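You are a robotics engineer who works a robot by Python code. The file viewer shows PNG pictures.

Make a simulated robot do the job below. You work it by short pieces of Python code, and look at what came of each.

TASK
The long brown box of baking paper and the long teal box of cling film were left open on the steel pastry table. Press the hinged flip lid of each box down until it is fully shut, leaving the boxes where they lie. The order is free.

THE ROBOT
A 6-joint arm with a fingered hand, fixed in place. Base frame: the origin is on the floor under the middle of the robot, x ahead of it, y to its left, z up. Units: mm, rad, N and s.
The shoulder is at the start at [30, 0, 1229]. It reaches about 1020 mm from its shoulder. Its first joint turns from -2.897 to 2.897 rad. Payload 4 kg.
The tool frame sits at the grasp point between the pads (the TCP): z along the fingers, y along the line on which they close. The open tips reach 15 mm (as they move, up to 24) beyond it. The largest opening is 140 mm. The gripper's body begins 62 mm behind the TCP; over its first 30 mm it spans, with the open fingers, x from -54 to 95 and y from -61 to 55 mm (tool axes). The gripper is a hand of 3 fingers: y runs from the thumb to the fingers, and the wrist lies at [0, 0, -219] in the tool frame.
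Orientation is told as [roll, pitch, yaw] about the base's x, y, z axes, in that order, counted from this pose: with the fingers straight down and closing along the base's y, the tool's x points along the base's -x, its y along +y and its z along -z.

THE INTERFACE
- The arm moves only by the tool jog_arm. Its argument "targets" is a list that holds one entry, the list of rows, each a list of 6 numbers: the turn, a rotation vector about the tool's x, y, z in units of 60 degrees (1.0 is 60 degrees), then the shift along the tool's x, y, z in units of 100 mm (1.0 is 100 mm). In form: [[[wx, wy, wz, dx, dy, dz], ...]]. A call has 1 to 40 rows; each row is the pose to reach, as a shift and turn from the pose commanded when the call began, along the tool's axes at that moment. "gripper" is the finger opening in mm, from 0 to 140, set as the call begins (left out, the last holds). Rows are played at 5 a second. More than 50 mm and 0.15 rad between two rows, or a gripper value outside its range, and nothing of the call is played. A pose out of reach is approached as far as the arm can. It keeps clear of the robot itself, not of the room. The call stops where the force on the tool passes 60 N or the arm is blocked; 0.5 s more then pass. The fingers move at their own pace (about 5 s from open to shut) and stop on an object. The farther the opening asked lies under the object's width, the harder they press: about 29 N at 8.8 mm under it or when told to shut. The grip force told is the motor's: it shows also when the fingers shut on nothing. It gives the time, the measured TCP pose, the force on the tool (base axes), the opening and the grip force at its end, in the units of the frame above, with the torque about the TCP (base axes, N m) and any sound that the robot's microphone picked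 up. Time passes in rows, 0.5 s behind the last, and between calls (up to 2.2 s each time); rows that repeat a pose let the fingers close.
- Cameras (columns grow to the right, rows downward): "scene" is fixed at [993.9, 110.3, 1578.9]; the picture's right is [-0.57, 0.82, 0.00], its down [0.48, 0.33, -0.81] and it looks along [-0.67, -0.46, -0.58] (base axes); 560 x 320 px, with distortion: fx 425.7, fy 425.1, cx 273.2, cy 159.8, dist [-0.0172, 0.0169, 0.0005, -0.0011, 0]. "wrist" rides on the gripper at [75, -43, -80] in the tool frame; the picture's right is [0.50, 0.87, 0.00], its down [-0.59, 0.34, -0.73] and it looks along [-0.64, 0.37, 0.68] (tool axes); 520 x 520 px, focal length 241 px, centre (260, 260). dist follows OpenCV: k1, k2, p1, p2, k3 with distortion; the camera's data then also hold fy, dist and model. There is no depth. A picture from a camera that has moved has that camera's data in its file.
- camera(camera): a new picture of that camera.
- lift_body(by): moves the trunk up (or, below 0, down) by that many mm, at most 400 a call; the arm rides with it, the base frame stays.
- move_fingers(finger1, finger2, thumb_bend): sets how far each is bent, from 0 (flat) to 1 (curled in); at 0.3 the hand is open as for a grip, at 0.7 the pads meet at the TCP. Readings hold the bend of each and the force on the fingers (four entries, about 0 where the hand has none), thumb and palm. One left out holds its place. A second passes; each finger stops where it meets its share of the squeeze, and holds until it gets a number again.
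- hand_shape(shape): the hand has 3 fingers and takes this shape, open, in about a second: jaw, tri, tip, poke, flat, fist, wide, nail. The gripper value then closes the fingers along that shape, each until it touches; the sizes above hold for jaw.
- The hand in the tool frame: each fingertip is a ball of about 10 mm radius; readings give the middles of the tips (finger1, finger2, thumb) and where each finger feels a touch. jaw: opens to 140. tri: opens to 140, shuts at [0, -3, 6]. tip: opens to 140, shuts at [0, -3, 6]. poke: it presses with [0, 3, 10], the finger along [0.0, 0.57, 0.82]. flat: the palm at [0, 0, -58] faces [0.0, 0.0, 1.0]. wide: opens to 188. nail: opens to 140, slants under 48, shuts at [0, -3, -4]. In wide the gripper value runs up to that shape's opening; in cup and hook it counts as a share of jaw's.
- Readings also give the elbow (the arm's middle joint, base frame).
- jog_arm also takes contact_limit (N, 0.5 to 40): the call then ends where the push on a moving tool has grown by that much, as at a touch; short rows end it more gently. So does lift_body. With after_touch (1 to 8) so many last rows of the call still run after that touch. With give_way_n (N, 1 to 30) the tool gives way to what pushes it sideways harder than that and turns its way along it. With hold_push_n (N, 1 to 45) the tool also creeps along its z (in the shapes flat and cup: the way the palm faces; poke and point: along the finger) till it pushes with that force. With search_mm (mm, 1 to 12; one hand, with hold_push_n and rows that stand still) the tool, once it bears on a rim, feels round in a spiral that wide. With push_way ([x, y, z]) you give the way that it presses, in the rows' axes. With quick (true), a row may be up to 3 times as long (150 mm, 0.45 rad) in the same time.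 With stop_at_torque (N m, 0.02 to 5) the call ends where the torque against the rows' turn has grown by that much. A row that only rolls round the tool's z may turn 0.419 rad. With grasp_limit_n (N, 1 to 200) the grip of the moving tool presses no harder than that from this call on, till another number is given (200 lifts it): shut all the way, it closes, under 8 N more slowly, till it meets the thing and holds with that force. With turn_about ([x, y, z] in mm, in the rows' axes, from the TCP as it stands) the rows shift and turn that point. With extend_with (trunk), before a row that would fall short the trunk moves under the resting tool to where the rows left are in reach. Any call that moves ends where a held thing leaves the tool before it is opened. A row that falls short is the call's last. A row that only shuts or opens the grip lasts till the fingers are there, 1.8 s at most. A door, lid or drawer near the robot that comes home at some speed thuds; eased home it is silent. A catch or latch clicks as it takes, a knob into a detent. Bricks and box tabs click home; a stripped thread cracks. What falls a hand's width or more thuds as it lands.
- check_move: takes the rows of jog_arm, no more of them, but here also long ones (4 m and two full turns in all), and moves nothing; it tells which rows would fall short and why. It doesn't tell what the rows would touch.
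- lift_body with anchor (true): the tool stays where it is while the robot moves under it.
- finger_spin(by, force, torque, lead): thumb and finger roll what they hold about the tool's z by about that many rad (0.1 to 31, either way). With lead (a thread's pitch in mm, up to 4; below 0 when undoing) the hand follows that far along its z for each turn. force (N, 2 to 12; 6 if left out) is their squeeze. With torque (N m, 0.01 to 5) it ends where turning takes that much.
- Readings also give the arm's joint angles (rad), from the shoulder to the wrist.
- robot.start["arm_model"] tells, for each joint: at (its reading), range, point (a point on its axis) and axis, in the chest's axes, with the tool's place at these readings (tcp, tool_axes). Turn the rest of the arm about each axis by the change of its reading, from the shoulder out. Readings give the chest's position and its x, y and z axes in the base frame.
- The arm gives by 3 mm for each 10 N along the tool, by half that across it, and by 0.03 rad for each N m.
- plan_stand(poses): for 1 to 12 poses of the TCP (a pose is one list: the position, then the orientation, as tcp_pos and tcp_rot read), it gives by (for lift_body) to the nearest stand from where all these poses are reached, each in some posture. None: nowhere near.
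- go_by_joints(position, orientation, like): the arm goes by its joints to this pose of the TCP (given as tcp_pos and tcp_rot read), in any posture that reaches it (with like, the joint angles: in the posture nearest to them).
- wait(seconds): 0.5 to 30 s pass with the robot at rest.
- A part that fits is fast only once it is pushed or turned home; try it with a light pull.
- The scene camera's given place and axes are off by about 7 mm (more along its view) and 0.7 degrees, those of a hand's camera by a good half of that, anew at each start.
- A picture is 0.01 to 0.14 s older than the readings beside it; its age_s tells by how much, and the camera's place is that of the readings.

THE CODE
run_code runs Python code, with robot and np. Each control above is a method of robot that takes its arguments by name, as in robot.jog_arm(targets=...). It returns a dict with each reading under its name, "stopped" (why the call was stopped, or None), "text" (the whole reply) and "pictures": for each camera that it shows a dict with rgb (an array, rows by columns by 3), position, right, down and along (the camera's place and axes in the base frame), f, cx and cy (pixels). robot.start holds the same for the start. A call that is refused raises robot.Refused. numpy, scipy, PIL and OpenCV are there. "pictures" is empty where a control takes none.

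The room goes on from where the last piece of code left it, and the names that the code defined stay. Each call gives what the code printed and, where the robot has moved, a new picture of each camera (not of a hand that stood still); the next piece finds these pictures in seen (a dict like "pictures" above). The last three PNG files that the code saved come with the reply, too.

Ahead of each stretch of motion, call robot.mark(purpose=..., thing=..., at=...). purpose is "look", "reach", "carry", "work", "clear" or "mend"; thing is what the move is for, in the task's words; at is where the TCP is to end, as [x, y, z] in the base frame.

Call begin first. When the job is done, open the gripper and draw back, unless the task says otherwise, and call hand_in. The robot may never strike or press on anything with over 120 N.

Request:
begin()

```text
The code runs in /workdir/runs/start0.
clock: 0.0
tcp_pos: [581.6, 38.0, 1092.7]
tcp_rot: [0.001, 0.0, 0.0]
wrist_force: [-0.3, 1.2, -0.6]
torque: [0.01, 0.02, 0.04]
gripper_width: 140.2
finger_force: 0.1
shape: jaw
bend: [0.3, 0.3, 0.3]
finger forces: [0.1, 0.0, 0.0, 0.0, 0.0, 0.1]
fingertips: [[70.4, 40.5, 5.6], [-69.1, 40.8, 6.1], [-0.2, -79.4, 5.9]]
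joint angles: [-0.07, 0.579, 0.0, 2.292, 0.0, 1.571, -1.501]
elbow: [230.5, 11.1, 1532.8]
trunk travel left (down, up): [-229.0, 361.0]
chest position: [-1.0, 0.4, 1228.8]
chest axes: [[1.0, 0.0, -0.0003], [0.0, 1.0, -0.0001], [0.0003, 0.0001, 1.0]]
at 0 s; pictures: scene, wrist
```

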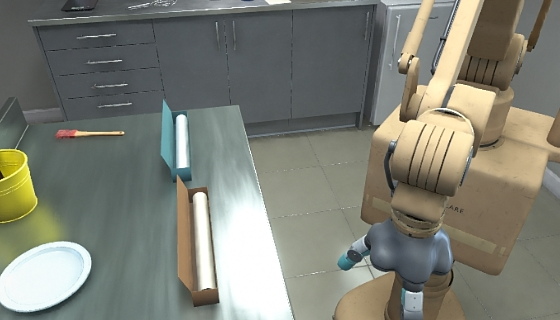

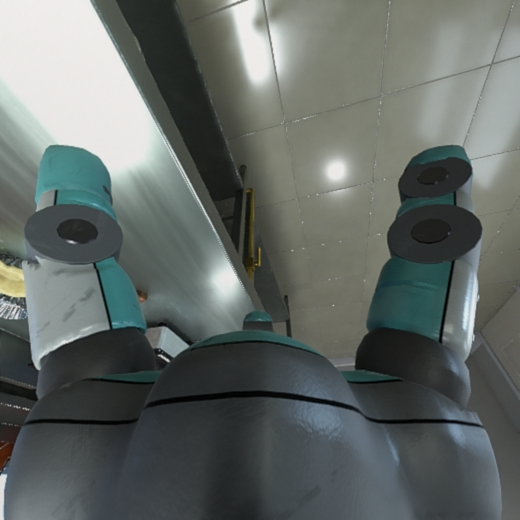

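```python
from PIL import Image
import cv2
s=robot.start
for k,v in s.items():
    if k!='pictures': print(k,v)
for c,p in s['pictures'].items():
    print(c,{k:v for k,v in p.items() if k!='rgb'})
im=s['pictures']['scene']['rgb']
Image.fromarray(im).resize((1680,960),Image.LANCZOS).save('s.png')
Image.fromarray(im[85:320,130:270]).resize((140*6,235*6),Image.LANCZOS).save('s2.png')
```

```text
stopped None
text clock: 0.0
tcp_pos: [581.6, 38.0, 1092.7]
tcp_rot: [0.001, 0.0, 0.0]
wrist_force: [-0.3, 1.2, -0.6]
torque: [0.01, 0.02, 0.04]
gripper_width: 140.2
finger_force: 0.1
shape: jaw
bend: [0.3, 0.3, 0.3]
finger forces: [0.1, 0.0, 0.0, 0.0, 0.0, 0.1]
fingertips: [[70.4, 40.5, 5.6], [-69.1, 40.8, 6.1], [-0.2, -79.4, 5.9]]
joint angles: [-0.07, 0.579, 0.0, 2.292, 0.0, 1.571, -1.501]
elbow: [230.5, 11.1, 1532.8]
trunk travel left (down, up): [-229.0, 361.0]
chest position: [-1.0, 0.4, 1228.8]
chest axes: [[1.0, 0.0, -0.0003], [0.0, 1.0, -0.0001], [0.0003, 0.0001, 1.0]]
clock 0.0
tcp_pos [581.6, 38.0, 1092.7]
tcp_rot [0.001, 0.0, 0.0]
wrist_force [-0.3, 1.2, -0.6]
torque [0.01, 0.02, 0.04]
gripper_width 140.2
finger_force 0.1
shape jaw
bend [0.3, 0.3, 0.3]
finger forces [0.1, 0.0, 0.0, 0.0, 0.0, 0.1]
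fingertips [[70.4, 40.5, 5.6], [-69.1, 40.8, 6.1], [-0.2, -79.4, 5.9]]
joint angles [-0.07, 0.579, 0.0, 2.292, 0.0, 1.571, -1.501]
elbow [230.5, 11.1, 1532.8]
trunk travel left (down, up) [-229.0, 361.0]
chest position [-1.0, 0.4, 1228.8]
chest axes [[1.0, 0.0, -0.0003], [0.0, 1.0, -0.0001], [0.0003, 0.0001, 1.0]]
arm_model {'at': [-0.06964, 0.58015, 0.0, 2.29074, 0.0, 1.5708, -1.50116], 'range': [[-2.86234, 2.86234], [-0.90757, 1.46608], [0.0, 0.0], [0.48869, 2.9147], [-2.86234, 2.86234], [-2.00713, 2.00713], [-3.00197, 3.00197]], 'point': [[29.7, -0.1, -165.4], [29.7, -0.1, 0.3], [89.4, 4.1, 91.6], [228.7, 13.8, 304.7], [480.7, 31.4, 83.2], [580.5, 38.3, 83.3], [580.5, 38.3, 18.3]], 'axis': [[0.0003, 0.0001, -1.0], [0.0, 0.0, 0.0], [0.0, 0.0, 0.0], [0.0, 0.0, 0.0], [0.9976, 0.0696, 0.0002], [-0.0696, 0.9976, 0.0], [0.0003, 0.0, -1.0]], 'slides': [False, False, False, False, False, False, False], 'tcp': [580.5, 38.3, -135.8], 'tool_axes': [[-1.0, 0.0, -0.0003], [0.0, 1.0, 0.0], [0.0003, 0.0, -1.0]]}
scene {'position': array([ 993.9,  110.3, 1578.9]), 'right': array([-0.5662,  0.8242,  0.    ]), 'down': array([ 0.4783,  0.3286, -0.8144]), 'along': array([-0.6712, -0.4611, -0.5803]), 'f': 425.7, 'cx': 273.2, 'cy': 159.8, 'fy': 425.1, 'dist': array([-0.0172,  0.0169,  0.0005, -0.0011,  0.    ]), 'model': 'radial', 'age_s': 0.023}
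wrist {'position': array([ 507.1,   -3.3, 1172. ]), 'right': array([-5.00e-01,  8.66e-01, -2.00e-04]), 'down': array([0.5879, 0.3396, 0.7343]), 'along': array([ 0.6359,  0.367 , -0.6789]), 'f': 240.6, 'cx': 260.0, 'cy': 260.0, 'age_s': 0.034}
at 0 s; pictures: s.png, s2.png
```

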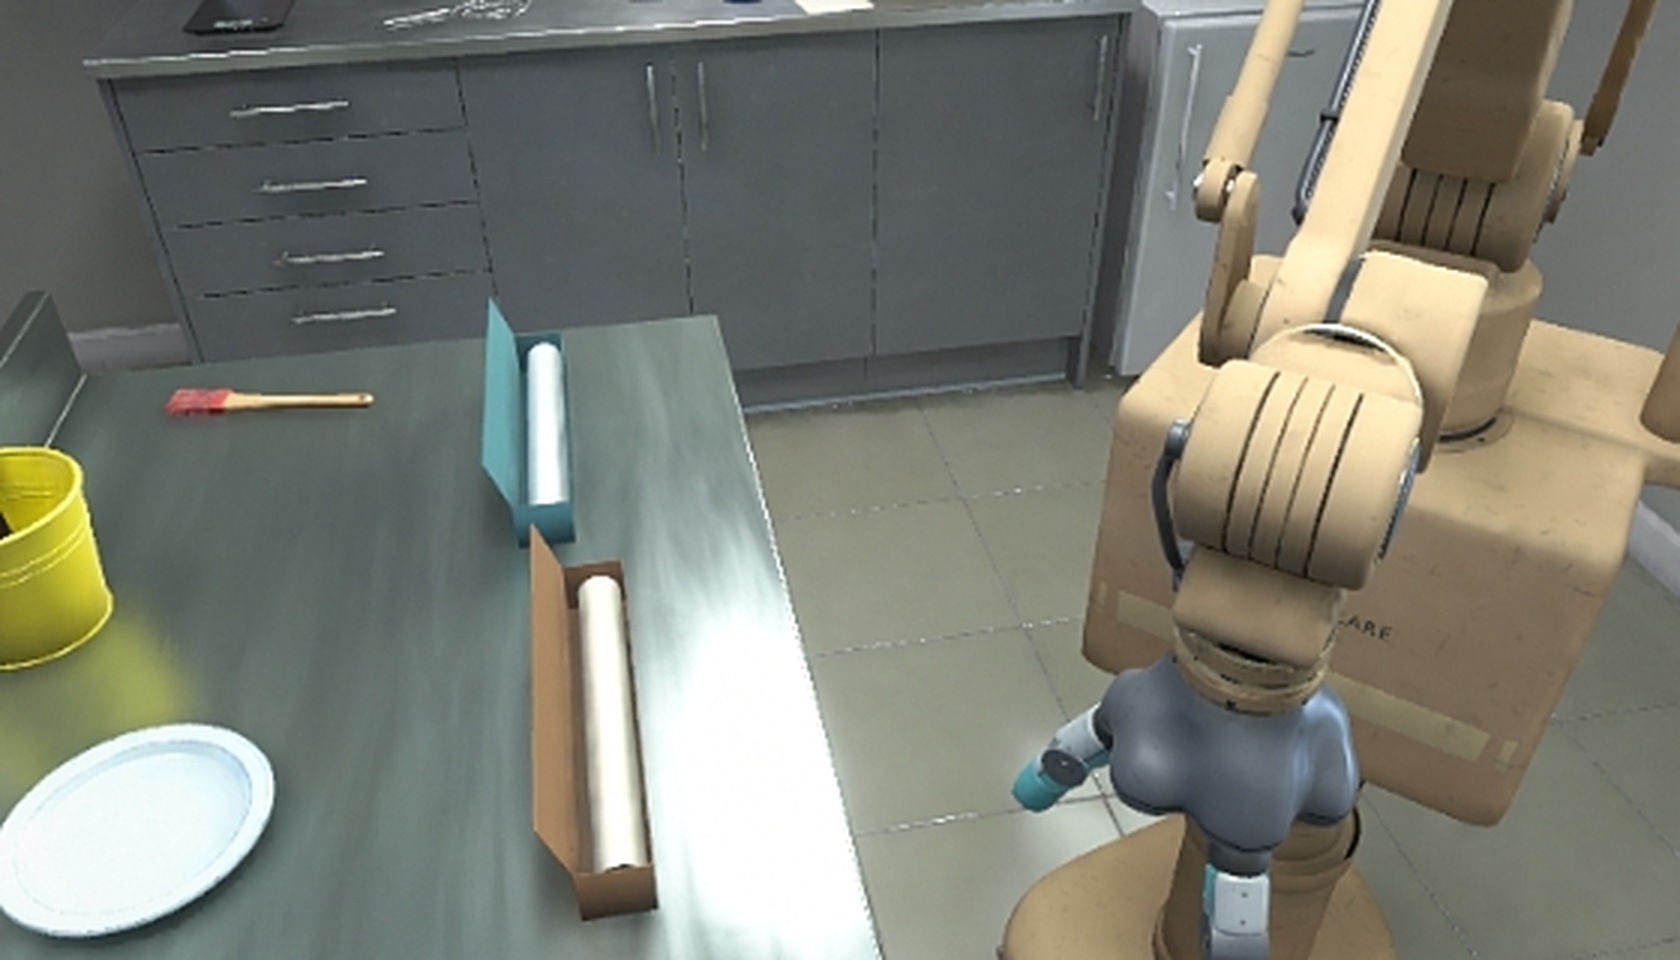

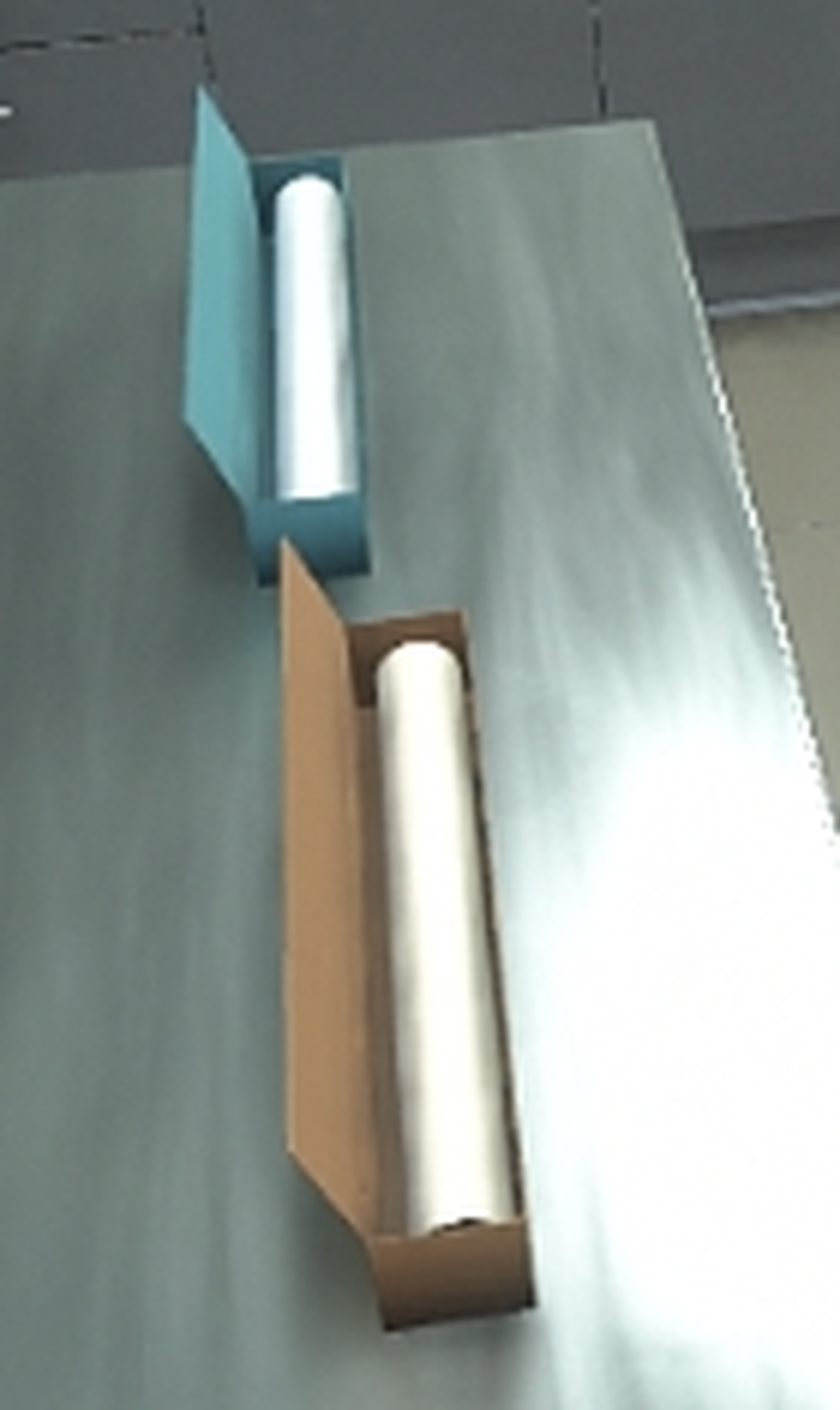

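```python
def grab(cam,n=6):
    ps=[robot.camera(camera=cam)['pictures'][cam] for _ in range(n)]
    p=dict(ps[-1]); p['rgb']=np.mean([q['rgb'].astype(float) for q in ps],0).round().astype(np.uint8); return p
S0=grab('scene'); W0=grab('wrist')
def crop(p,x0,y0,x1,y1,k,name,grid=10,gain=1.0):
    im=p['rgb'] if isinstance(p,dict) else p
    a=np.array(Image.fromarray(im[y0:y1,x0:x1]).resize(((x1-x0)*k,(y1-y0)*k),Image.BICUBIC))
    a=np.clip(a*gain,0,255).astype(np.uint8).copy()
    if grid:
        for x in range((x0//grid+1)*grid,x1,grid):
            X=int((x-x0+.5)*k); cv2.line(a,(X,0),(X,8),(255,0,0),1); cv2.putText(a,str(x),(X-12,20),0,.4,(255,0,0),1)
        for y in range((y0//grid+1)*grid,y1,grid):
            Y=int((y-y0+.5)*k); cv2.line(a,(0,Y),(8,Y),(255,0,0),1); cv2.putText(a,str(y),(10,Y+4),0,.4,(255,0,0),1)
    Image.fromarray(a).save(name); return a
def ray(p,u,v):
    if 'dist' in p:
        K=np.array([[p['f'],0,p['cx']],[0,p['fy'],p['cy']],[0,0,1]])
        x,y=cv2.undistortPoints(np.array([[[u,v]]],float),K,np.array(p['dist']))[0,0]
    else: x,y=(u-p['cx'])/p['f'],(v-p['cy'])/p['f']
    d=x*np.array(p['right'])+y*np.array(p['down'])+np.array(p['along']); return d/np.linalg.norm(d)
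def onz(p,u,v,z):
    d=ray(p,u,v); o=np.array(p['position']); return o+d*(z-o[2])/d[2]
def proj(p,P):
    P=np.atleast_2d(P)-np.array(p['position']); c=np.stack([P@np.array(p[k]) for k in('right','down','along')],1)
    K=np.array([[p['f'],0,p['cx']],[0,p.get('fy',p['f']),p['cy']],[0,0,1]])
    return cv2.projectPoints(c.astype(float),np.zeros(3),np.zeros(3),K,np.array(p.get('dist',np.zeros(5)),float))[0][:,0]
crop(W0,0,0,320,400,3,'w.png',20)
crop(S0,165,165,230,315,9,'a.png')
crop(S0,150,90,205,190,12,'b.png')
print(robot.camera(camera='scene')['text'])
```

```text
taken
at 0 s; pictures: w.png, a.png, b.png
```

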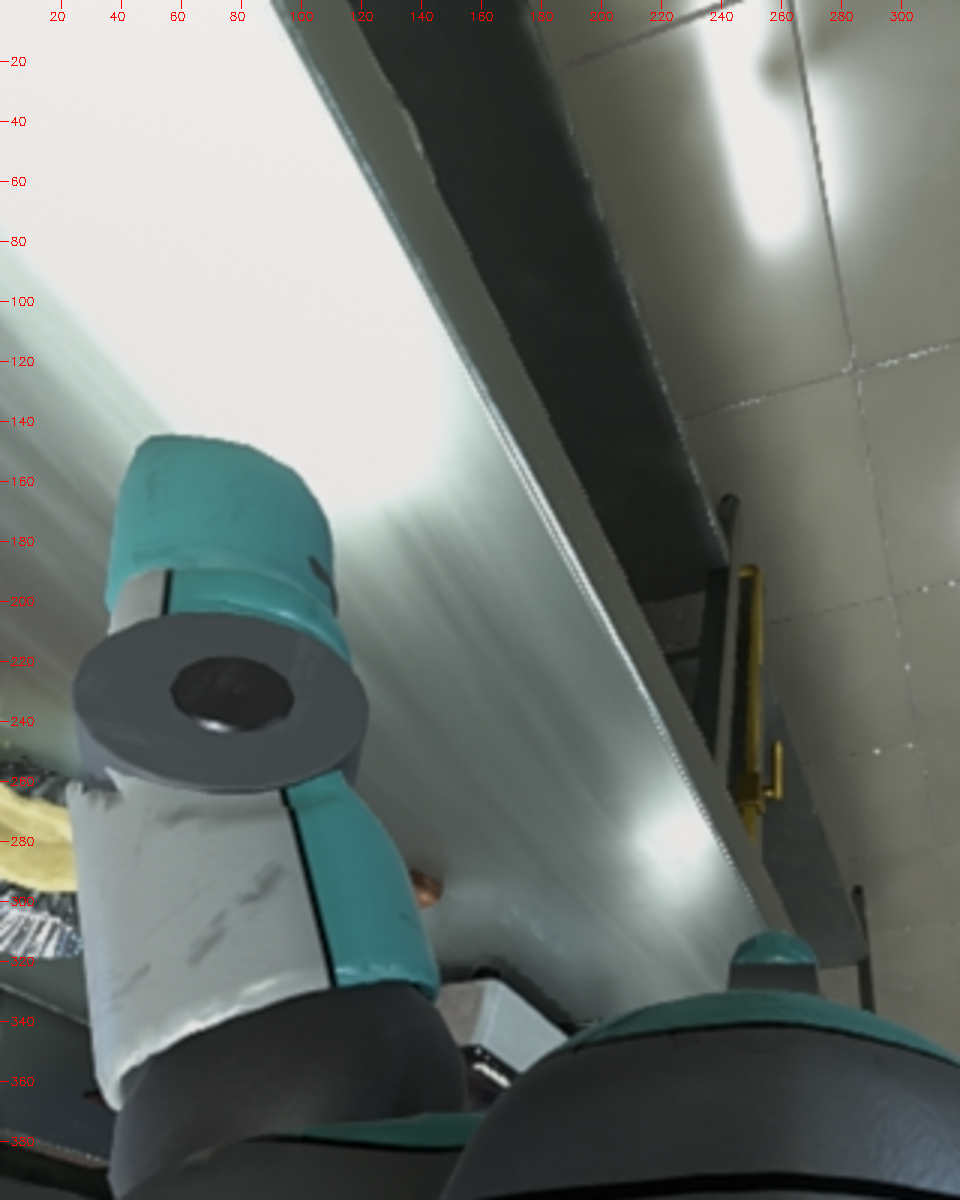

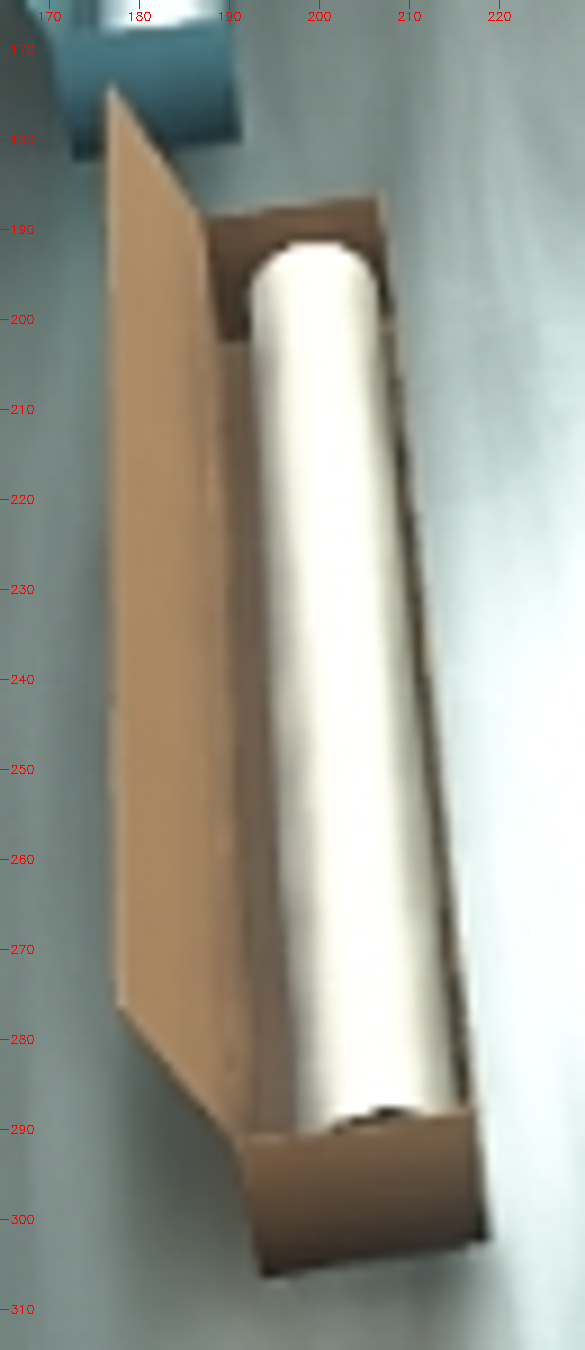

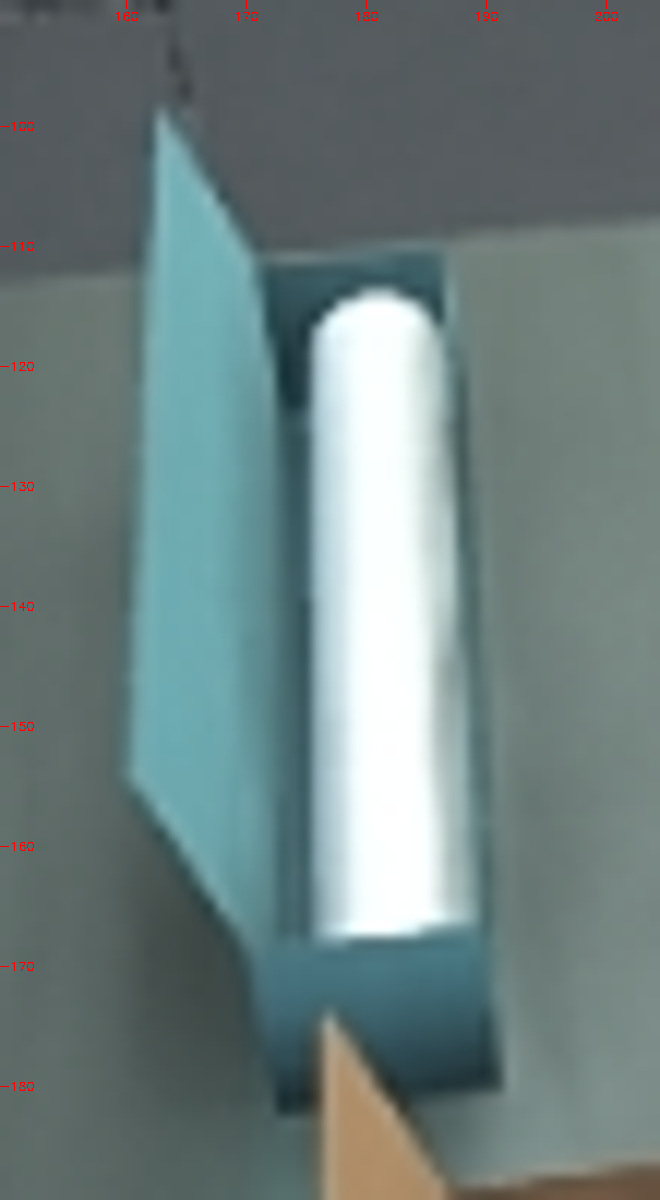

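```python
from scipy.optimize import least_squares
for z in (800,830,860,880,900,930):
    a=onz(S0,238.5,105.3,z);b=onz(S0,292.5,319,z);c=onz(W0,91,0,z);d=onz(W0,249,297,z)
    t=(b-a)/np.linalg.norm(b-a); n=np.array([-t[1],t[0],0])
    print(z,a.round(),b.round(),c.round(),d.round(),(c-a)@n,(d-a)@n,np.degrees(np.arctan2(t[1],t[0])),np.degrees(np.arctan2(*(d-c)[1::-1])))
def boxpts(q,z):
    x,y,yaw,L,Wd,H,ang=q
    t=np.array([np.cos(yaw),np.sin(yaw),0]);n=np.array([-t[1],t[0],0]);Z=np.array([0,0,1.]);c=np.array([x,y,z])
    P={}
    for nm,sg in(('n',1),('f',-1)):
        e=c+sg*t*L/2
        P[nm+'hb']=e-n*Wd/2;P[nm+'fb']=e+n*Wd/2;P[nm+'ht']=e-n*Wd/2+H*Z;P[nm+'ft']=e+n*Wd/2+H*Z
        P[nm+'l']=P[nm+'ht']+Wd*(n*np.cos(ang)+Z*np.sin(ang))
    return P
A=lambda X,Y:(165+X/9-.5,165+Y/9-.5)
B=lambda X,Y:(150+X/12-.5,90+Y/12-.5)
obsB={'nhb':A(262,1279),'nfb':A(491,1241),'nht':A(236,1138),'nft':A(476,1106),'nl':A(116,1006),'fl':A(108,80),'fht':A(205,217),'fft':A(383,194)}
obsT={'nhb':B(277,1116),'nfb':B(504,1089),'nht':B(248,950),'nft':B(488,922),'nl':B(126,776),'fl':B(159,100),'fht':B(257,265),'fft':B(449,250)}
for z in (830,860,880,900):
  for o in(obsB,obsT):
    r=least_squares(lambda q:np.concatenate([proj(S0,boxpts(q,z)[k])[0]-v for k,v in o.items()]),[400,-400,.7,300,50,50,2])
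    print(z,r.x.round(2),np.degrees(r.x[[2,6]]),np.abs(r.fun).max())
```

```text
800 [-130. -823.  800.] [ 539. -154.  800.] [ 596. -157.  800.] [1000.  246.  800.] -42.79788445665223 -43.557973688727955 45.05460258761959 44.97825968712569
830 [ -86. -787.  830.] [ 556. -144.  830.] [ 589. -145.  830.] [960. 226. 830.] -23.745193089062855 -24.44398480242275 45.054602587619584 44.97825968712569
860 [ -43. -751.  860.] [ 574. -133.  860.] [ 582. -132.  860.] [920. 206. 860.] -4.692501721473402 -5.329995916117463 45.05460258761958 44.97825968712569
880 [ -14. -728.  880.] [ 586. -127.  880.] [ 577. -124.  880.] [894. 193. 880.] 8.009292523585977 7.412663341419198 45.05460258761958 44.9782596871257
900 [  15. -704.  900.] [ 597. -120.  900.] [ 572. -116.  900.] [867. 179. 900.] 20.711086768645547 20.155322598955827 45.054602587619584 44.97825968712569
930 [  58. -668.  930.] [ 615. -110.  930.] [ 565. -103.  930.] [827. 159. 930.] 39.76377813623488 39.26931148526083 45.05460258761959 44.97825968712568
830 [ 512.68 -423.3     0.79  326.55   52.8    49.72    1.95] [ 45.15748797 111.46664552] 0.5965492430134987
830 [ 244.2  -754.47    0.79  329.48   54.49   48.76    1.92] [ 45.23175504 110.19899788] 0.510086096093346
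860 [ 531.96 -401.92    0.79  313.47   50.68   47.73    1.95] [ 45.15748797 111.4666464 ] 0.5965493462231564
860 [ 274.23 -719.83    0.79  316.28   52.31   46.81    1.92] [ 45.23175505 110.19899778] 0.5100860577751121
880 [ 544.81 -387.67    0.79  304.75   49.27   46.4     1.95] [ 45.15748796 111.46664708] 0.5965494895455379
880 [ 294.25 -696.73    0.79  307.48   50.86   45.5     1.92] [ 45.23175504 110.19899784] 0.5100861106518408
900 [ 557.66 -373.42    0.79  296.02   47.86   45.07    1.95] [ 45.15748797 111.4666461 ] 0.5965493228058563
900 [ 314.28 -673.64    0.79  298.68   49.4    44.2     1.92] [ 45.23175504 110.19899763] 0.5100860601052517
at 0 s; pictures: none, as the robot has not moved
```

```python
from scipy.spatial.transform import Rotation as Ro, Slerp
R0=np.diag([-1.,1,-1])
def Rof(rpy): return Ro.from_euler('xyz',rpy).as_matrix()@R0
T=np.array([1,1,0])/2**.5; N=np.array([-1,1,0])/2**.5; Z=np.array([0,0,1.])
def rows_from(p0,Ra,poses):
    out=[]
    for p,R in poses:
        out.append(list(Ro.from_matrix(Ra.T@R).as_rotvec()/(np.pi/3))+list(Ra.T@(np.array(p)-p0)/100))
    return [[[float(x) for x in r] for r in out]]
cmdP=np.array(s['tcp_pos']); cmdR=Rof(s['tcp_rot'])
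yaw=np.radians(-135); RW=Rof([0,0,yaw])
print(RW.round(2))
print('thumb',proj(S0,cmdP+cmdR@np.array([0,-79.4,5.9])))
cB=np.array([536.5,-397,867]); cT=np.array([281,-712,867])
for nm,c in(('B',cB),('T',cT)):
    for dn,dz in((-45,190),(-45,95),(-65,95),(-65,150),(38,70)):
        p=c+N*dn+Z*dz
        r=robot.check_move(targets=rows_from(cmdP,cmdR,[(cB-45*N+190*Z,RW),(p,RW)]))
        print(nm,dn,dz,p.round(),r['text'])
crop(S0,320,220,400,290,10,'a.png')
```

```text
[[ 0.71  0.71  0.  ]
 [ 0.71 -0.71  0.  ]
 [ 0.    0.   -1.  ]]
thumb [[346.04110474 263.05044899]]
B -45 190 [ 568. -429. 1057.] every row is in reach
fingertips at the last pose, as now bent (base frame): [[645.0, -407.0, 1052.0], [546.0, -506.0, 1052.0], [511.0, -372.0, 1052.0]]
B -45 95 [ 568. -429.  962.] every row is in reach
fingertips at the last pose, as now bent (base frame): [[645.0, -407.0, 957.0], [546.0, -506.0, 957.0], [511.0, -372.0, 957.0]]
B -65 95 [ 582. -443.  962.] every row is in reach
fingertips at the last pose, as now bent (base frame): [[659.0, -421.0, 957.0], [560.0, -520.0, 957.0], [525.0, -386.0, 957.0]]
B -65 150 [ 582. -443. 1017.] every row is in reach
fingertips at the last pose, as now bent (base frame): [[659.0, -421.0, 1012.0], [560.0, -520.0, 1012.0], [525.0, -386.0, 1012.0]]
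B 38 70 [ 510. -370.  937.] every row is in reach
fingertips at the last pose, as now bent (base frame): [[587.0, -349.0, 932.0], [488.0, -448.0, 932.0], [452.0, -313.0, 932.0]]
T -45 190 [ 313. -744. 1057.] every row is in reach
fingertips at the last pose, as now bent (base frame): [[390.0, -722.0, 1052.0], [291.0, -821.0, 1052.0], [255.0, -687.0, 1052.0]]
T -45 95 [ 313. -744.  962.] would fall short: row 2 (row 2: joint 2 at its end (1 is at the shoulder); short by 12.0 mm and 0.0 rad; the last pose is in reach with the trunk moved by -50.0 mm; with extend_with the robot looks for a place from which the rows are in reach)
fingertips at the last pose, as now bent (base frame): [[390.0, -722.0, 957.0], [291.0, -821.0, 957.0], [255.0, -687.0, 957.0]]
T -65 95 [ 327. -758.  962.] would fall short: row 2 (row 2: joint 2 at its end (1 is at the shoulder); short by 46.0 mm and 0.0 rad; no clear posture reaches the last pose from here; it does with the tool turned by [-0.367, -0.367, 0.0] rad about the base axes; with extend_with the robot looks for a place from which the rows are in reach)
fingertips at the last pose, as now bent (base frame): [[404.0, -736.0, 957.0], [305.0, -835.0, 957.0], [270.0, -701.0, 957.0]]
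T -65 150 [ 327. -758. 1017.] would fall short: row 2 (row 2: joint 2 at its end (1 is at the shoulder); short by 29.0 mm and 0.0 rad; no clear posture reaches the last pose from here; it does with the tool turned by [-0.367, -0.367, 0.0] rad about the base axes; with extend_with the robot looks for a place from which the rows are in reach)
fingertips at the last pose, as now bent (base frame): [[404.0, -736.0, 1012.0], [305.0, -835.0, 1012.0], [270.0, -701.0, 1012.0]]
T 38 70 [ 254. -685.  937.] every row is in reach
fingertips at the last pose, as now bent (base frame): [[331.0, -664.0, 932.0], [232.0, -763.0, 932.0], [197.0, -628.0, 932.0]]
at 0 s; pictures: scene, wrist, a.png
```

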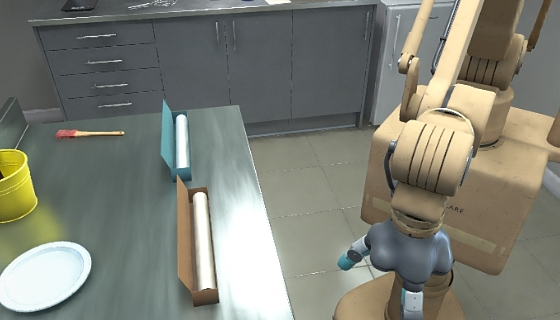

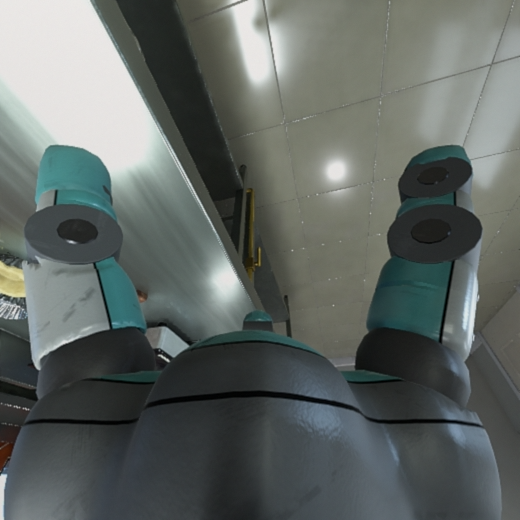

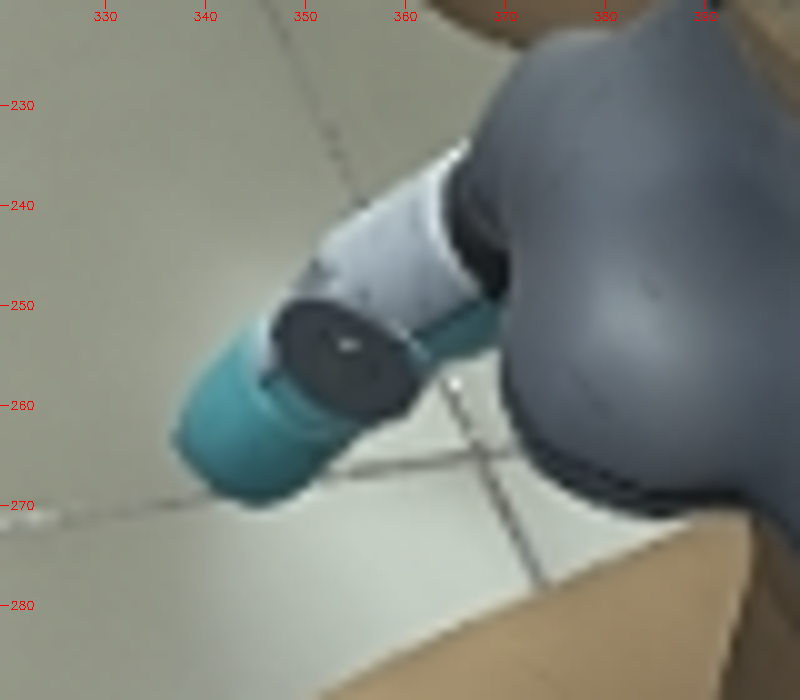

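```python
def brief(r):
    print({k:r.get(k) for k in('clock','stopped','tcp_pos','tcp_rot','wrist_force','torque','gripper_width','finger forces','fingertips','joint angles')})
    for l in r['text'].splitlines():
        if any(w in l.lower() for w in('sound','touch','click','short','stop')): print('  >',l)
def play(poses,**kw):
    global cmdP,cmdR
    r=robot.jog_arm(targets=rows_from(cmdP,cmdR,poses),**kw)
    if r['stopped'] is None: cmdP,cmdR=np.array(poses[-1][0],float),poses[-1][1]
    else: cmdP=np.array(r['tcp_pos'])
    brief(r); return r
def ease(n,a=3):
    v=np.array([min(1,(i+1)/(a+1),(n-i)/(a+1)) for i in range(n)]); return np.cumsum(v)/v.sum()
goal=cB-36*N; goal[2]=1035
sl=Slerp([0,1],Ro.from_matrix([cmdR,RW]))
poses=[]
for u in ease(20):
    p=cmdP+(goal-cmdP)*u; p[2]=cmdP[2]+(goal[2]-cmdP[2])*u**2
    poses.append((p,sl(min(u,1)).as_matrix()))
print(robot.check_move(targets=rows_from(cmdP,cmdR,poses))['text'])
robot.mark(purpose='reach',thing='lid of the brown box of baking paper',at=[float(x) for x in goal])
r=play(poses,gripper=95)
S1=grab('scene');W1=grab('wrist')
crop(W1,0,0,520,520,2,'w.png',20)
```

```text
every row is in reach
fingertips at the last pose, as now bent (base frame): [[639.0, -401.0, 1030.0], [540.0, -500.0, 1030.0], [505.0, -366.0, 1030.0]]
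{'clock': 4.5, 'stopped': None, 'tcp_pos': [561.4, -421.8, 1035.3], 'tcp_rot': [-0.004, -0.002, -2.357], 'wrist_force': [0.6, -1.0, 0.3], 'torque': [0.01, -0.02, -0.01], 'gripper_width': 95.1, 'finger forces': [0.0, 0.1, 0.0, 0.1, 0.0, 0.1], 'fingertips': [[50.0, 28.8, 6.5], [-49.7, 28.6, 6.1], [-0.5, -57.5, 4.7]], 'joint angles': [0.67, 0.956, 0.0, 2.15, -0.002, 1.573, 0.115]}
at 4 s; pictures: scene, wrist, w.png
```

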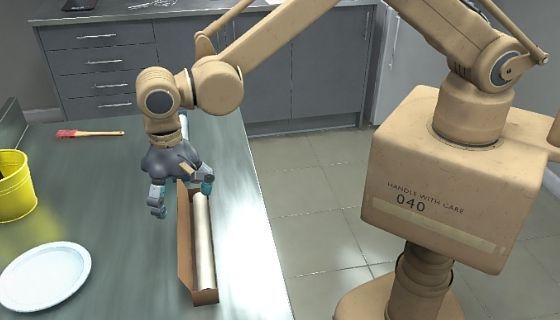

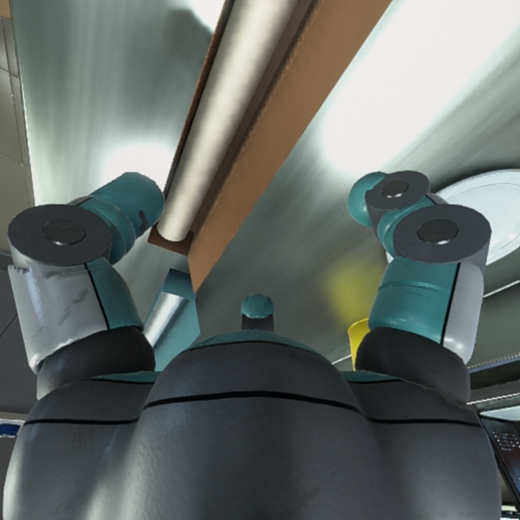

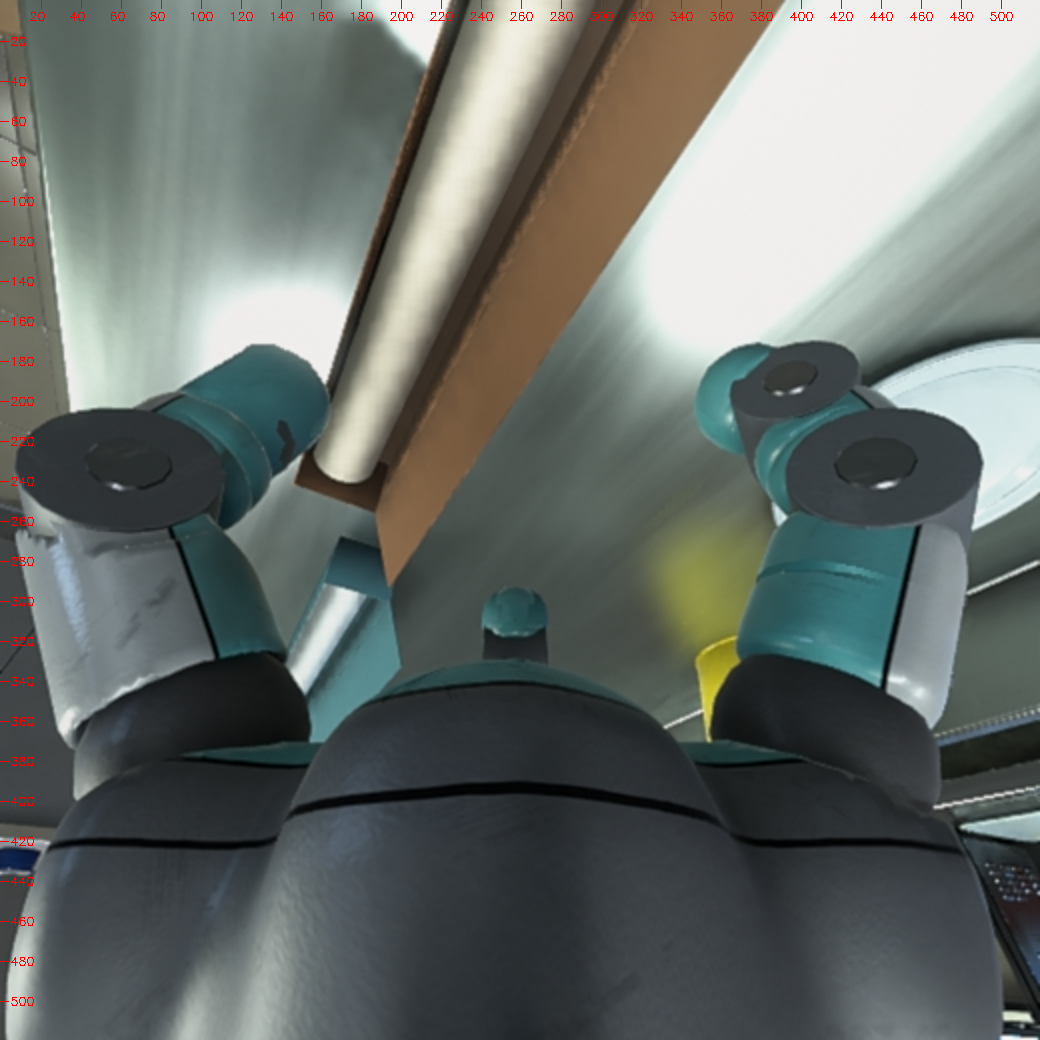

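```python
crop(W1,130,215,230,375,8,'w.png',10)
crop(W1,170,0,400,200,5,'a.png',10)
crop(S1,130,130,230,230,10,'b.png',10)
tips=np.array(r['tcp_pos'])+np.array(r['fingertips'])@Rof(r['tcp_rot']).T
print(tips,proj(S1,tips),proj(W1,tips))
r1=r
```

```text
[[ 617.10410518 -406.84507988 1028.5848656 ]
 [ 546.40932728 -477.14570677 1029.18506147]
 [ 520.40100242 -381.45522776 1030.83104593]] [[161.44302662 211.18390128]
 [162.85354914 179.20118569]
 [205.47792293 188.52594512]] [[378.97566622 202.9403398 ]
 [260.14883001 310.77449018]
 [140.4820751  206.90729568]]
at 4 s; pictures: w.png, a.png, b.png
```

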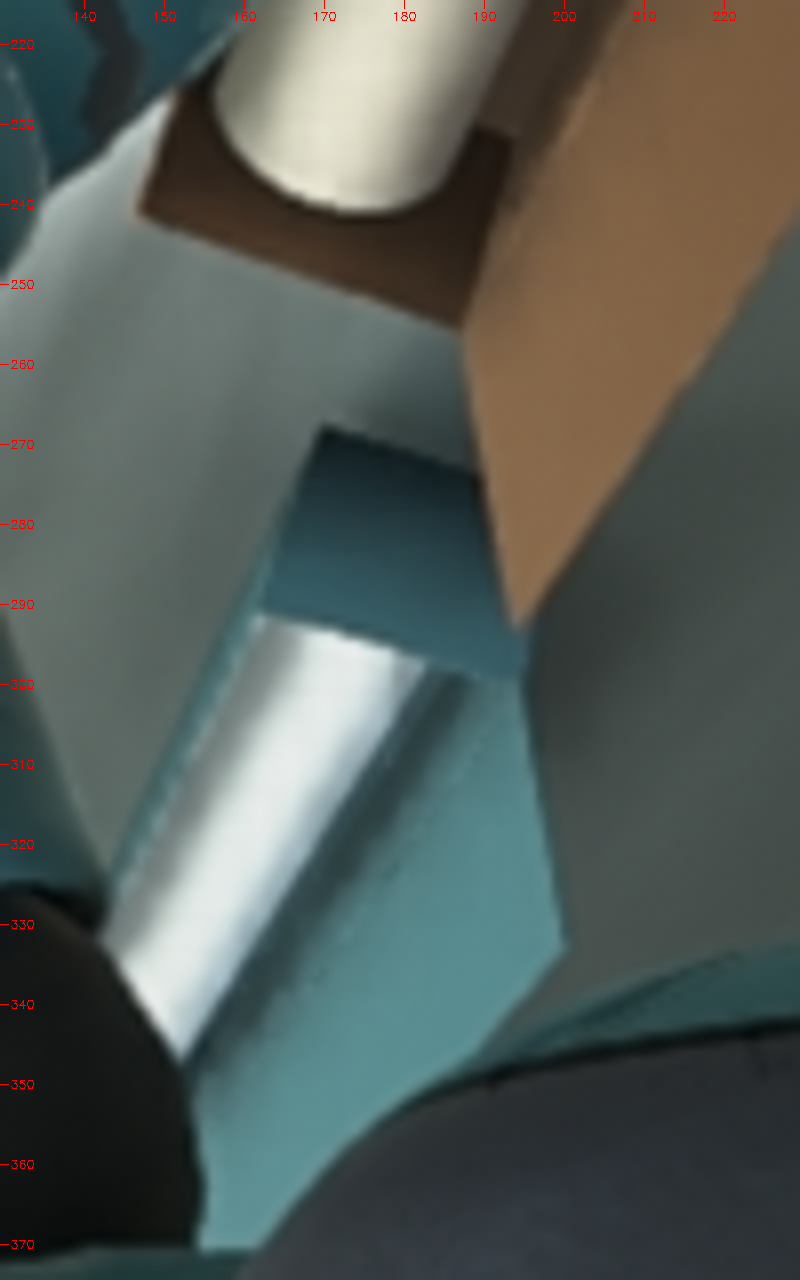

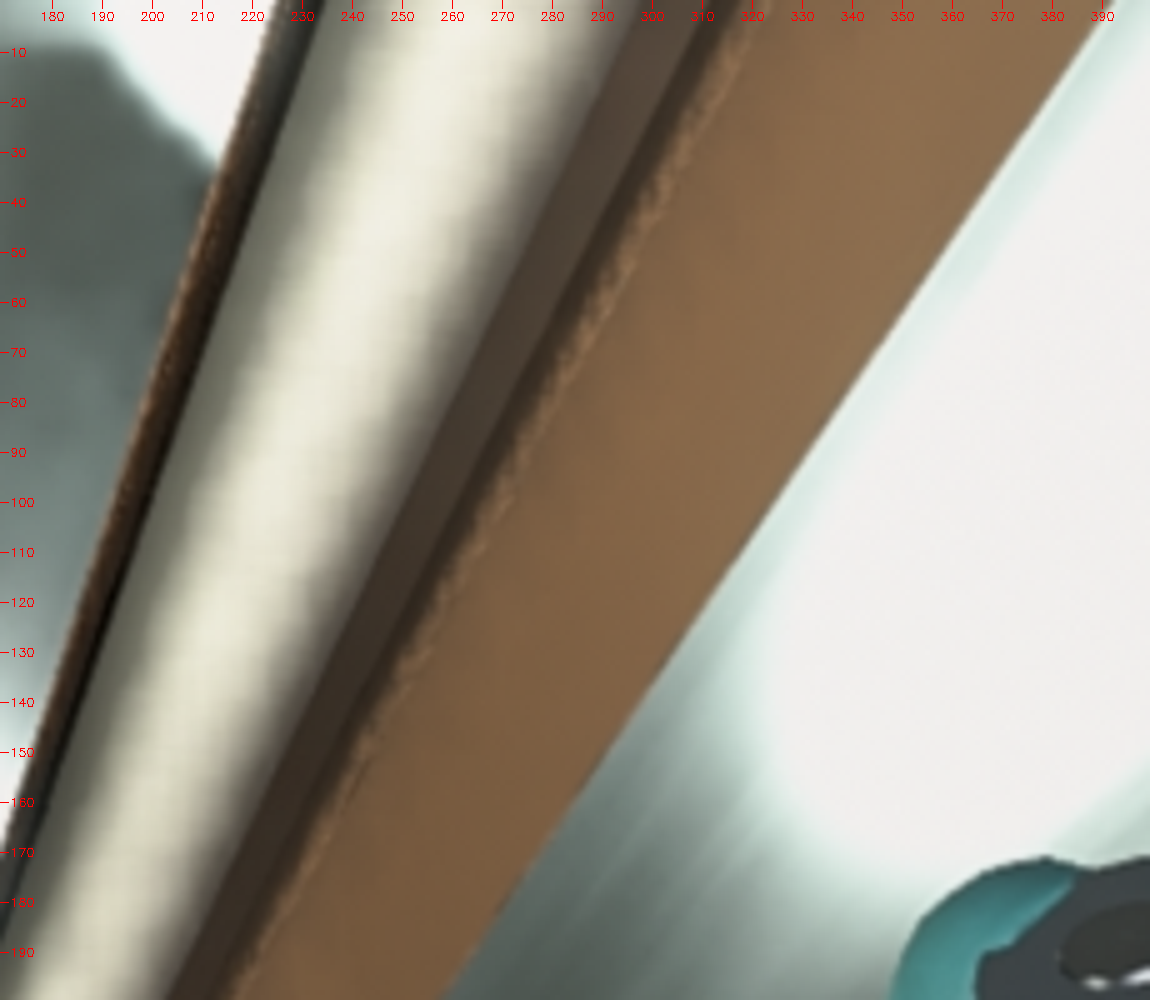

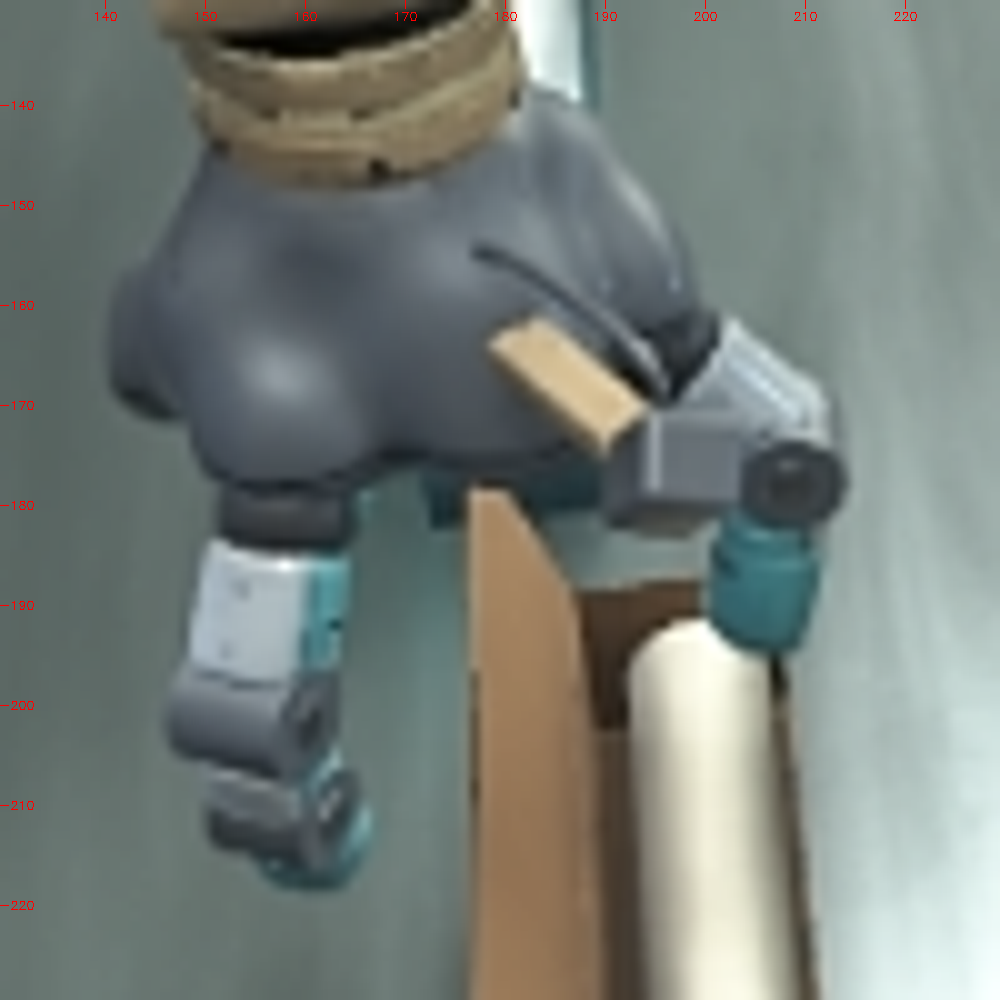

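```python
C=lambda X,Y:(130+X/8-.5,215+Y/8-.5)
D=lambda X,Y:(170+X/5-.5,Y/5-.5)
wB={'fft':C(134,216),'fht':C(463,333),'fl':C(516,634)}
wT={'nfb':C(323,423),'nft':C(250,610),'nht':C(520,685),'nl':C(568,948)}
linesB=[('fl','nl',D(1115,0)),('fl','nl',D(440,1000)),('fft','nft',D(270,0)),('fft','nft',D(0,850))]
def adj(p,e):
    M=np.array([p['right'],p['down'],p['along']]).T
    q=dict(p); q['position']=np.array(p['position'])+M@e[:3]
    M2=M@Ro.from_rotvec(e[3:]).as_matrix(); q['right'],q['down'],q['along']=M2.T; return q
def linres(p,a,b,uv):
    o=p['position']; n=np.cross(a-o,b-o); n/=np.linalg.norm(n); return ray(p,*uv)@n*p['f']
def res(x):
    z=x[0];b=boxpts(x[1:8],z);t=boxpts(x[8:15],z);S=adj(S0,x[15:21]);W=adj(W1,x[21:27]);Wa=adj(W0,x[21:27])
    o=[]
    for P,ob,cam,sg in((b,obsB,S,.5),(t,obsT,S,.5),(b,wB,W,.7),(t,wT,W,.7)):
        for k,v in ob.items(): o+=list((proj(cam,P[k])[0]-v)/sg)
    for k1,k2,uv in linesB: o.append(linres(W,b[k1],b[k2],uv))
    e1=onz(S,238.5,105.3,z);e2=onz(S,292.5,319,z)
    o+=[linres(Wa,e1,e2,(91,0))/2,linres(Wa,e1,e2,(249,297))/2,linres(W,e1,e2,(35,200))/2]
    o+=list((proj(S,np.array([581.8,-41.4,1086.7]))[0]-(344.7,262.7))/1.2)
    o+=list((proj(S,tips[0])[0]-(160.7,212.5))/1.2)+list((proj(S,tips[2])[0]-(205.6,189.5))/1.2)
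    o+=list((proj(W,tips[1])[0]-(257,309))/2.5)+list((proj(W,tips[0])[0]-(376,199))/4)
    o+=list(x[15:18]/[4,4,7])+list(x[18:21]/.008)+list(x[21:24]/[2.5,2.5,4])+list(x[24:27]/.005)
    return np.array(o)
x0=np.r_[867,536,-397,.79,310,50,47,1.95,281,-711,.79,313,52,46,1.92,np.zeros(12)]
f=least_squares(res,x0,x_scale='jac'); X=f.x
np.set_printoptions(suppress=True,precision=3,linewidth=150)
sd=np.sqrt(np.diag(np.linalg.inv(f.jac.T@f.jac)))
print(X[0],X[1:8],X[8:15],X[15:21],X[21:],sep='\n');print(sd[:15]);print(f.fun.round(1))
```

```text
865.0329900406168
[ 534.275 -398.072    0.782  311.324   50.622   47.532    1.93 ]
[ 275.04  -713.106    0.784  314.848   51.923   46.155    1.921]
[-1.036 -1.193 -1.739 -0.001  0.004  0.006]
[ 0.981  1.266 -0.801 -0.003  0.002 -0.005]
[3.528 1.812 2.621 0.004 2.265 0.698 1.433 0.015 3.495 4.637 0.005 3.615 0.742 1.134 0.019]
[-0.6 -0.   0.4  0.2 -0.5  0.5 -0.1 -0.6  0.3 -0.1  0.6  1.2 -1.2 -0.5  0.4 -0.2 -0.1 -0.2  1.  -0.3 -0.2  0.  -0.3  0.2  0.5  0.1  0.1  1.1 -0.3
 -0.3  0.3 -0.8 -1.2  0.4  0.6  1.2  0.5 -1.2 -0.9 -0.4  0.6  0.1  0.8  0.8  0.1 -0.1  0.2  0.1 -0.   0.6  0.8 -0.3 -0.2  0.7 -0.1  0.2 -0.5 -0.7
 -0.5  0.4 -0.4 -0.1  0.3 -0.3 -0.3 -0.2 -0.2  0.4  0.8  0.4  0.5 -0.2 -0.6  0.4 -1. ]
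at 4 s; pictures: none, as the robot has not moved
```

```python
def frame(q,z):
    t=np.array([np.cos(q[2]),np.sin(q[2]),0]);n=np.array([-t[1],t[0],0])
    return np.array([q[0],q[1],z+q[5]])-n*q[4]/2,t,n
hB,tB,nB=frame(X[1:8],X[0]); hT,tT,nT=frame(X[8:15],X[0])
def tcp(h,a,b): return h+N*(a+28.7)+Z*(b+6.3)
def arc(th,r): th=np.radians(th); return r*np.cos(th)-11*np.sin(th), r*np.sin(th)+11*np.cos(th)
g=tcp(hB,-37,35)
robot.mark(purpose='reach',thing='lid of the brown box of baking paper',at=[float(x) for x in g])
p0=cmdP.copy()
r=play([(p0+(g-p0)*u,RW) for u in ease(6,2)])
assert r['stopped'] is None and np.linalg.norm(r['wrist_force'])<4
path=[(-32,35),(-27,35)]+[arc(th,39+4*th/110) for th in np.arange(108,17,-6)]+[(38.5,b) for b in(18,16,14,12,10,8,6,4)]
print(np.round(path,1).tolist())
robot.mark(purpose='work',thing='lid of the brown box of baking paper',at=[float(x) for x in tcp(hB,38.5,10)])
r=play([(tcp(hB,a,b),RW) for a,b in path],contact_limit=8)
print(r['text'])
S2=grab('scene');W2=grab('wrist')
crop(W2,0,0,520,400,2,'w.png',20);crop(S2,140,160,270,320,7,'a.png',10)
```

```text
{'clock': 6.2, 'stopped': None, 'tcp_pos': [558.1, -422.0, 954.6], 'tcp_rot': [0.001, -0.003, -2.36], 'wrist_force': [-0.8, 0.7, 0.7], 'torque': [-0.01, -0.02, 0.03], 'gripper_width': 95.1, 'finger forces': [0.0, 0.1, 0.0, 0.0, 0.0, 0.0], 'fingertips': [[50.0, 28.8, 6.5], [-49.7, 28.6, 6.1], [-0.5, -57.5, 4.7]], 'joint angles': [0.674, 1.094, 0.0, 2.293, -0.002, 1.571, 0.115]}
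[[-32.0, 35.0], [-27.0, 35.0], [-23.7, 37.4], [-19.6, 39.5], [-15.4, 41.1], [-11.0, 42.3], [-6.5, 43.0], [-2.1, 43.2], [2.4, 43.0], [6.8, 42.3], [11.1, 41.2], [15.2, 39.6], [19.1, 37.6], [22.8, 35.3], [26.1, 32.6], [29.2, 29.6], [32.0, 26.3], [34.3, 22.7], [38.5, 18.0], [38.5, 16.0], [38.5, 14.0], [38.5, 12.0], [38.5, 10.0], [38.5, 8.0], [38.5, 6.0], [38.5, 4.0]]
{'clock': 11.4, 'stopped': "stopped in row 23: the force on the tool changed by as much as was asked; the commanded pose now lies on the row's line, as far along as the tool got", 'tcp_pos': [504.6, -368.2, 935.1], 'tcp_rot': [0.003, -0.001, -2.36], 'wrist_force': [0.2, -0.2, 2.8], 'torque': [-0.01, -0.07, -0.01], 'gripper_width': 95.1, 'finger forces': [1.5, 0.6, 0.1, 0.1, 0.0, 0.0], 'fingertips': [[50.0, 28.8, 6.5], [-49.7, 28.6, 6.1], [-0.5, -57.5, 4.7]], 'joint angles': [0.66, 0.991, 0.0, 2.522, -0.002, 1.569, 0.127]}
  > touch: [[52.2, 29.6, 18.2], [-52.4, 29.3, 17.9], -]
  > stopped in row 23: the force on the tool changed by as much as was asked; the commanded pose now lies on the row's line, as far along as the tool got
clock: 11.4
tcp_pos: [504.6, -368.2, 935.1]
tcp_rot: [0.003, -0.001, -2.36]
wrist_force: [0.2, -0.2, 2.8]
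torque: [-0.01, -0.07, -0.01]
gripper_width: 95.1
finger_force: 0.0
shape: jaw
bend: [0.43, 0.43, 0.43]
finger forces: [1.5, 0.6, 0.1, 0.1, 0.0, 0.0]
fingertips: [[50.0, 28.8, 6.5], [-49.7, 28.6, 6.1], [-0.5, -57.5, 4.7]]
touch: [[52.2, 29.6, 18.2], [-52.4, 29.3, 17.9], -]
joint angles: [0.66, 0.991, 0.0, 2.522, -0.002, 1.569, 0.127]
elbow: [268.5, -187.3, 1427.5]
joints allow a turn about the tool's z of: [2.793, -3.142]
trunk travel left (down, up): [-229.0, 361.0]
chest position: [-1.1, 0.3, 1228.8]
chest axes: [[1.0, 0.0, -0.0001], [0.0, 1.0, 0.0], [0.0001, 0.0, 1.0]]
heard: thud
stopped in row 23: the force on the tool changed by as much as was asked; the commanded pose now lies on the row's line, as far along as the tool got
at 11 s; pictures: scene, wrist, w.png, a.png
```

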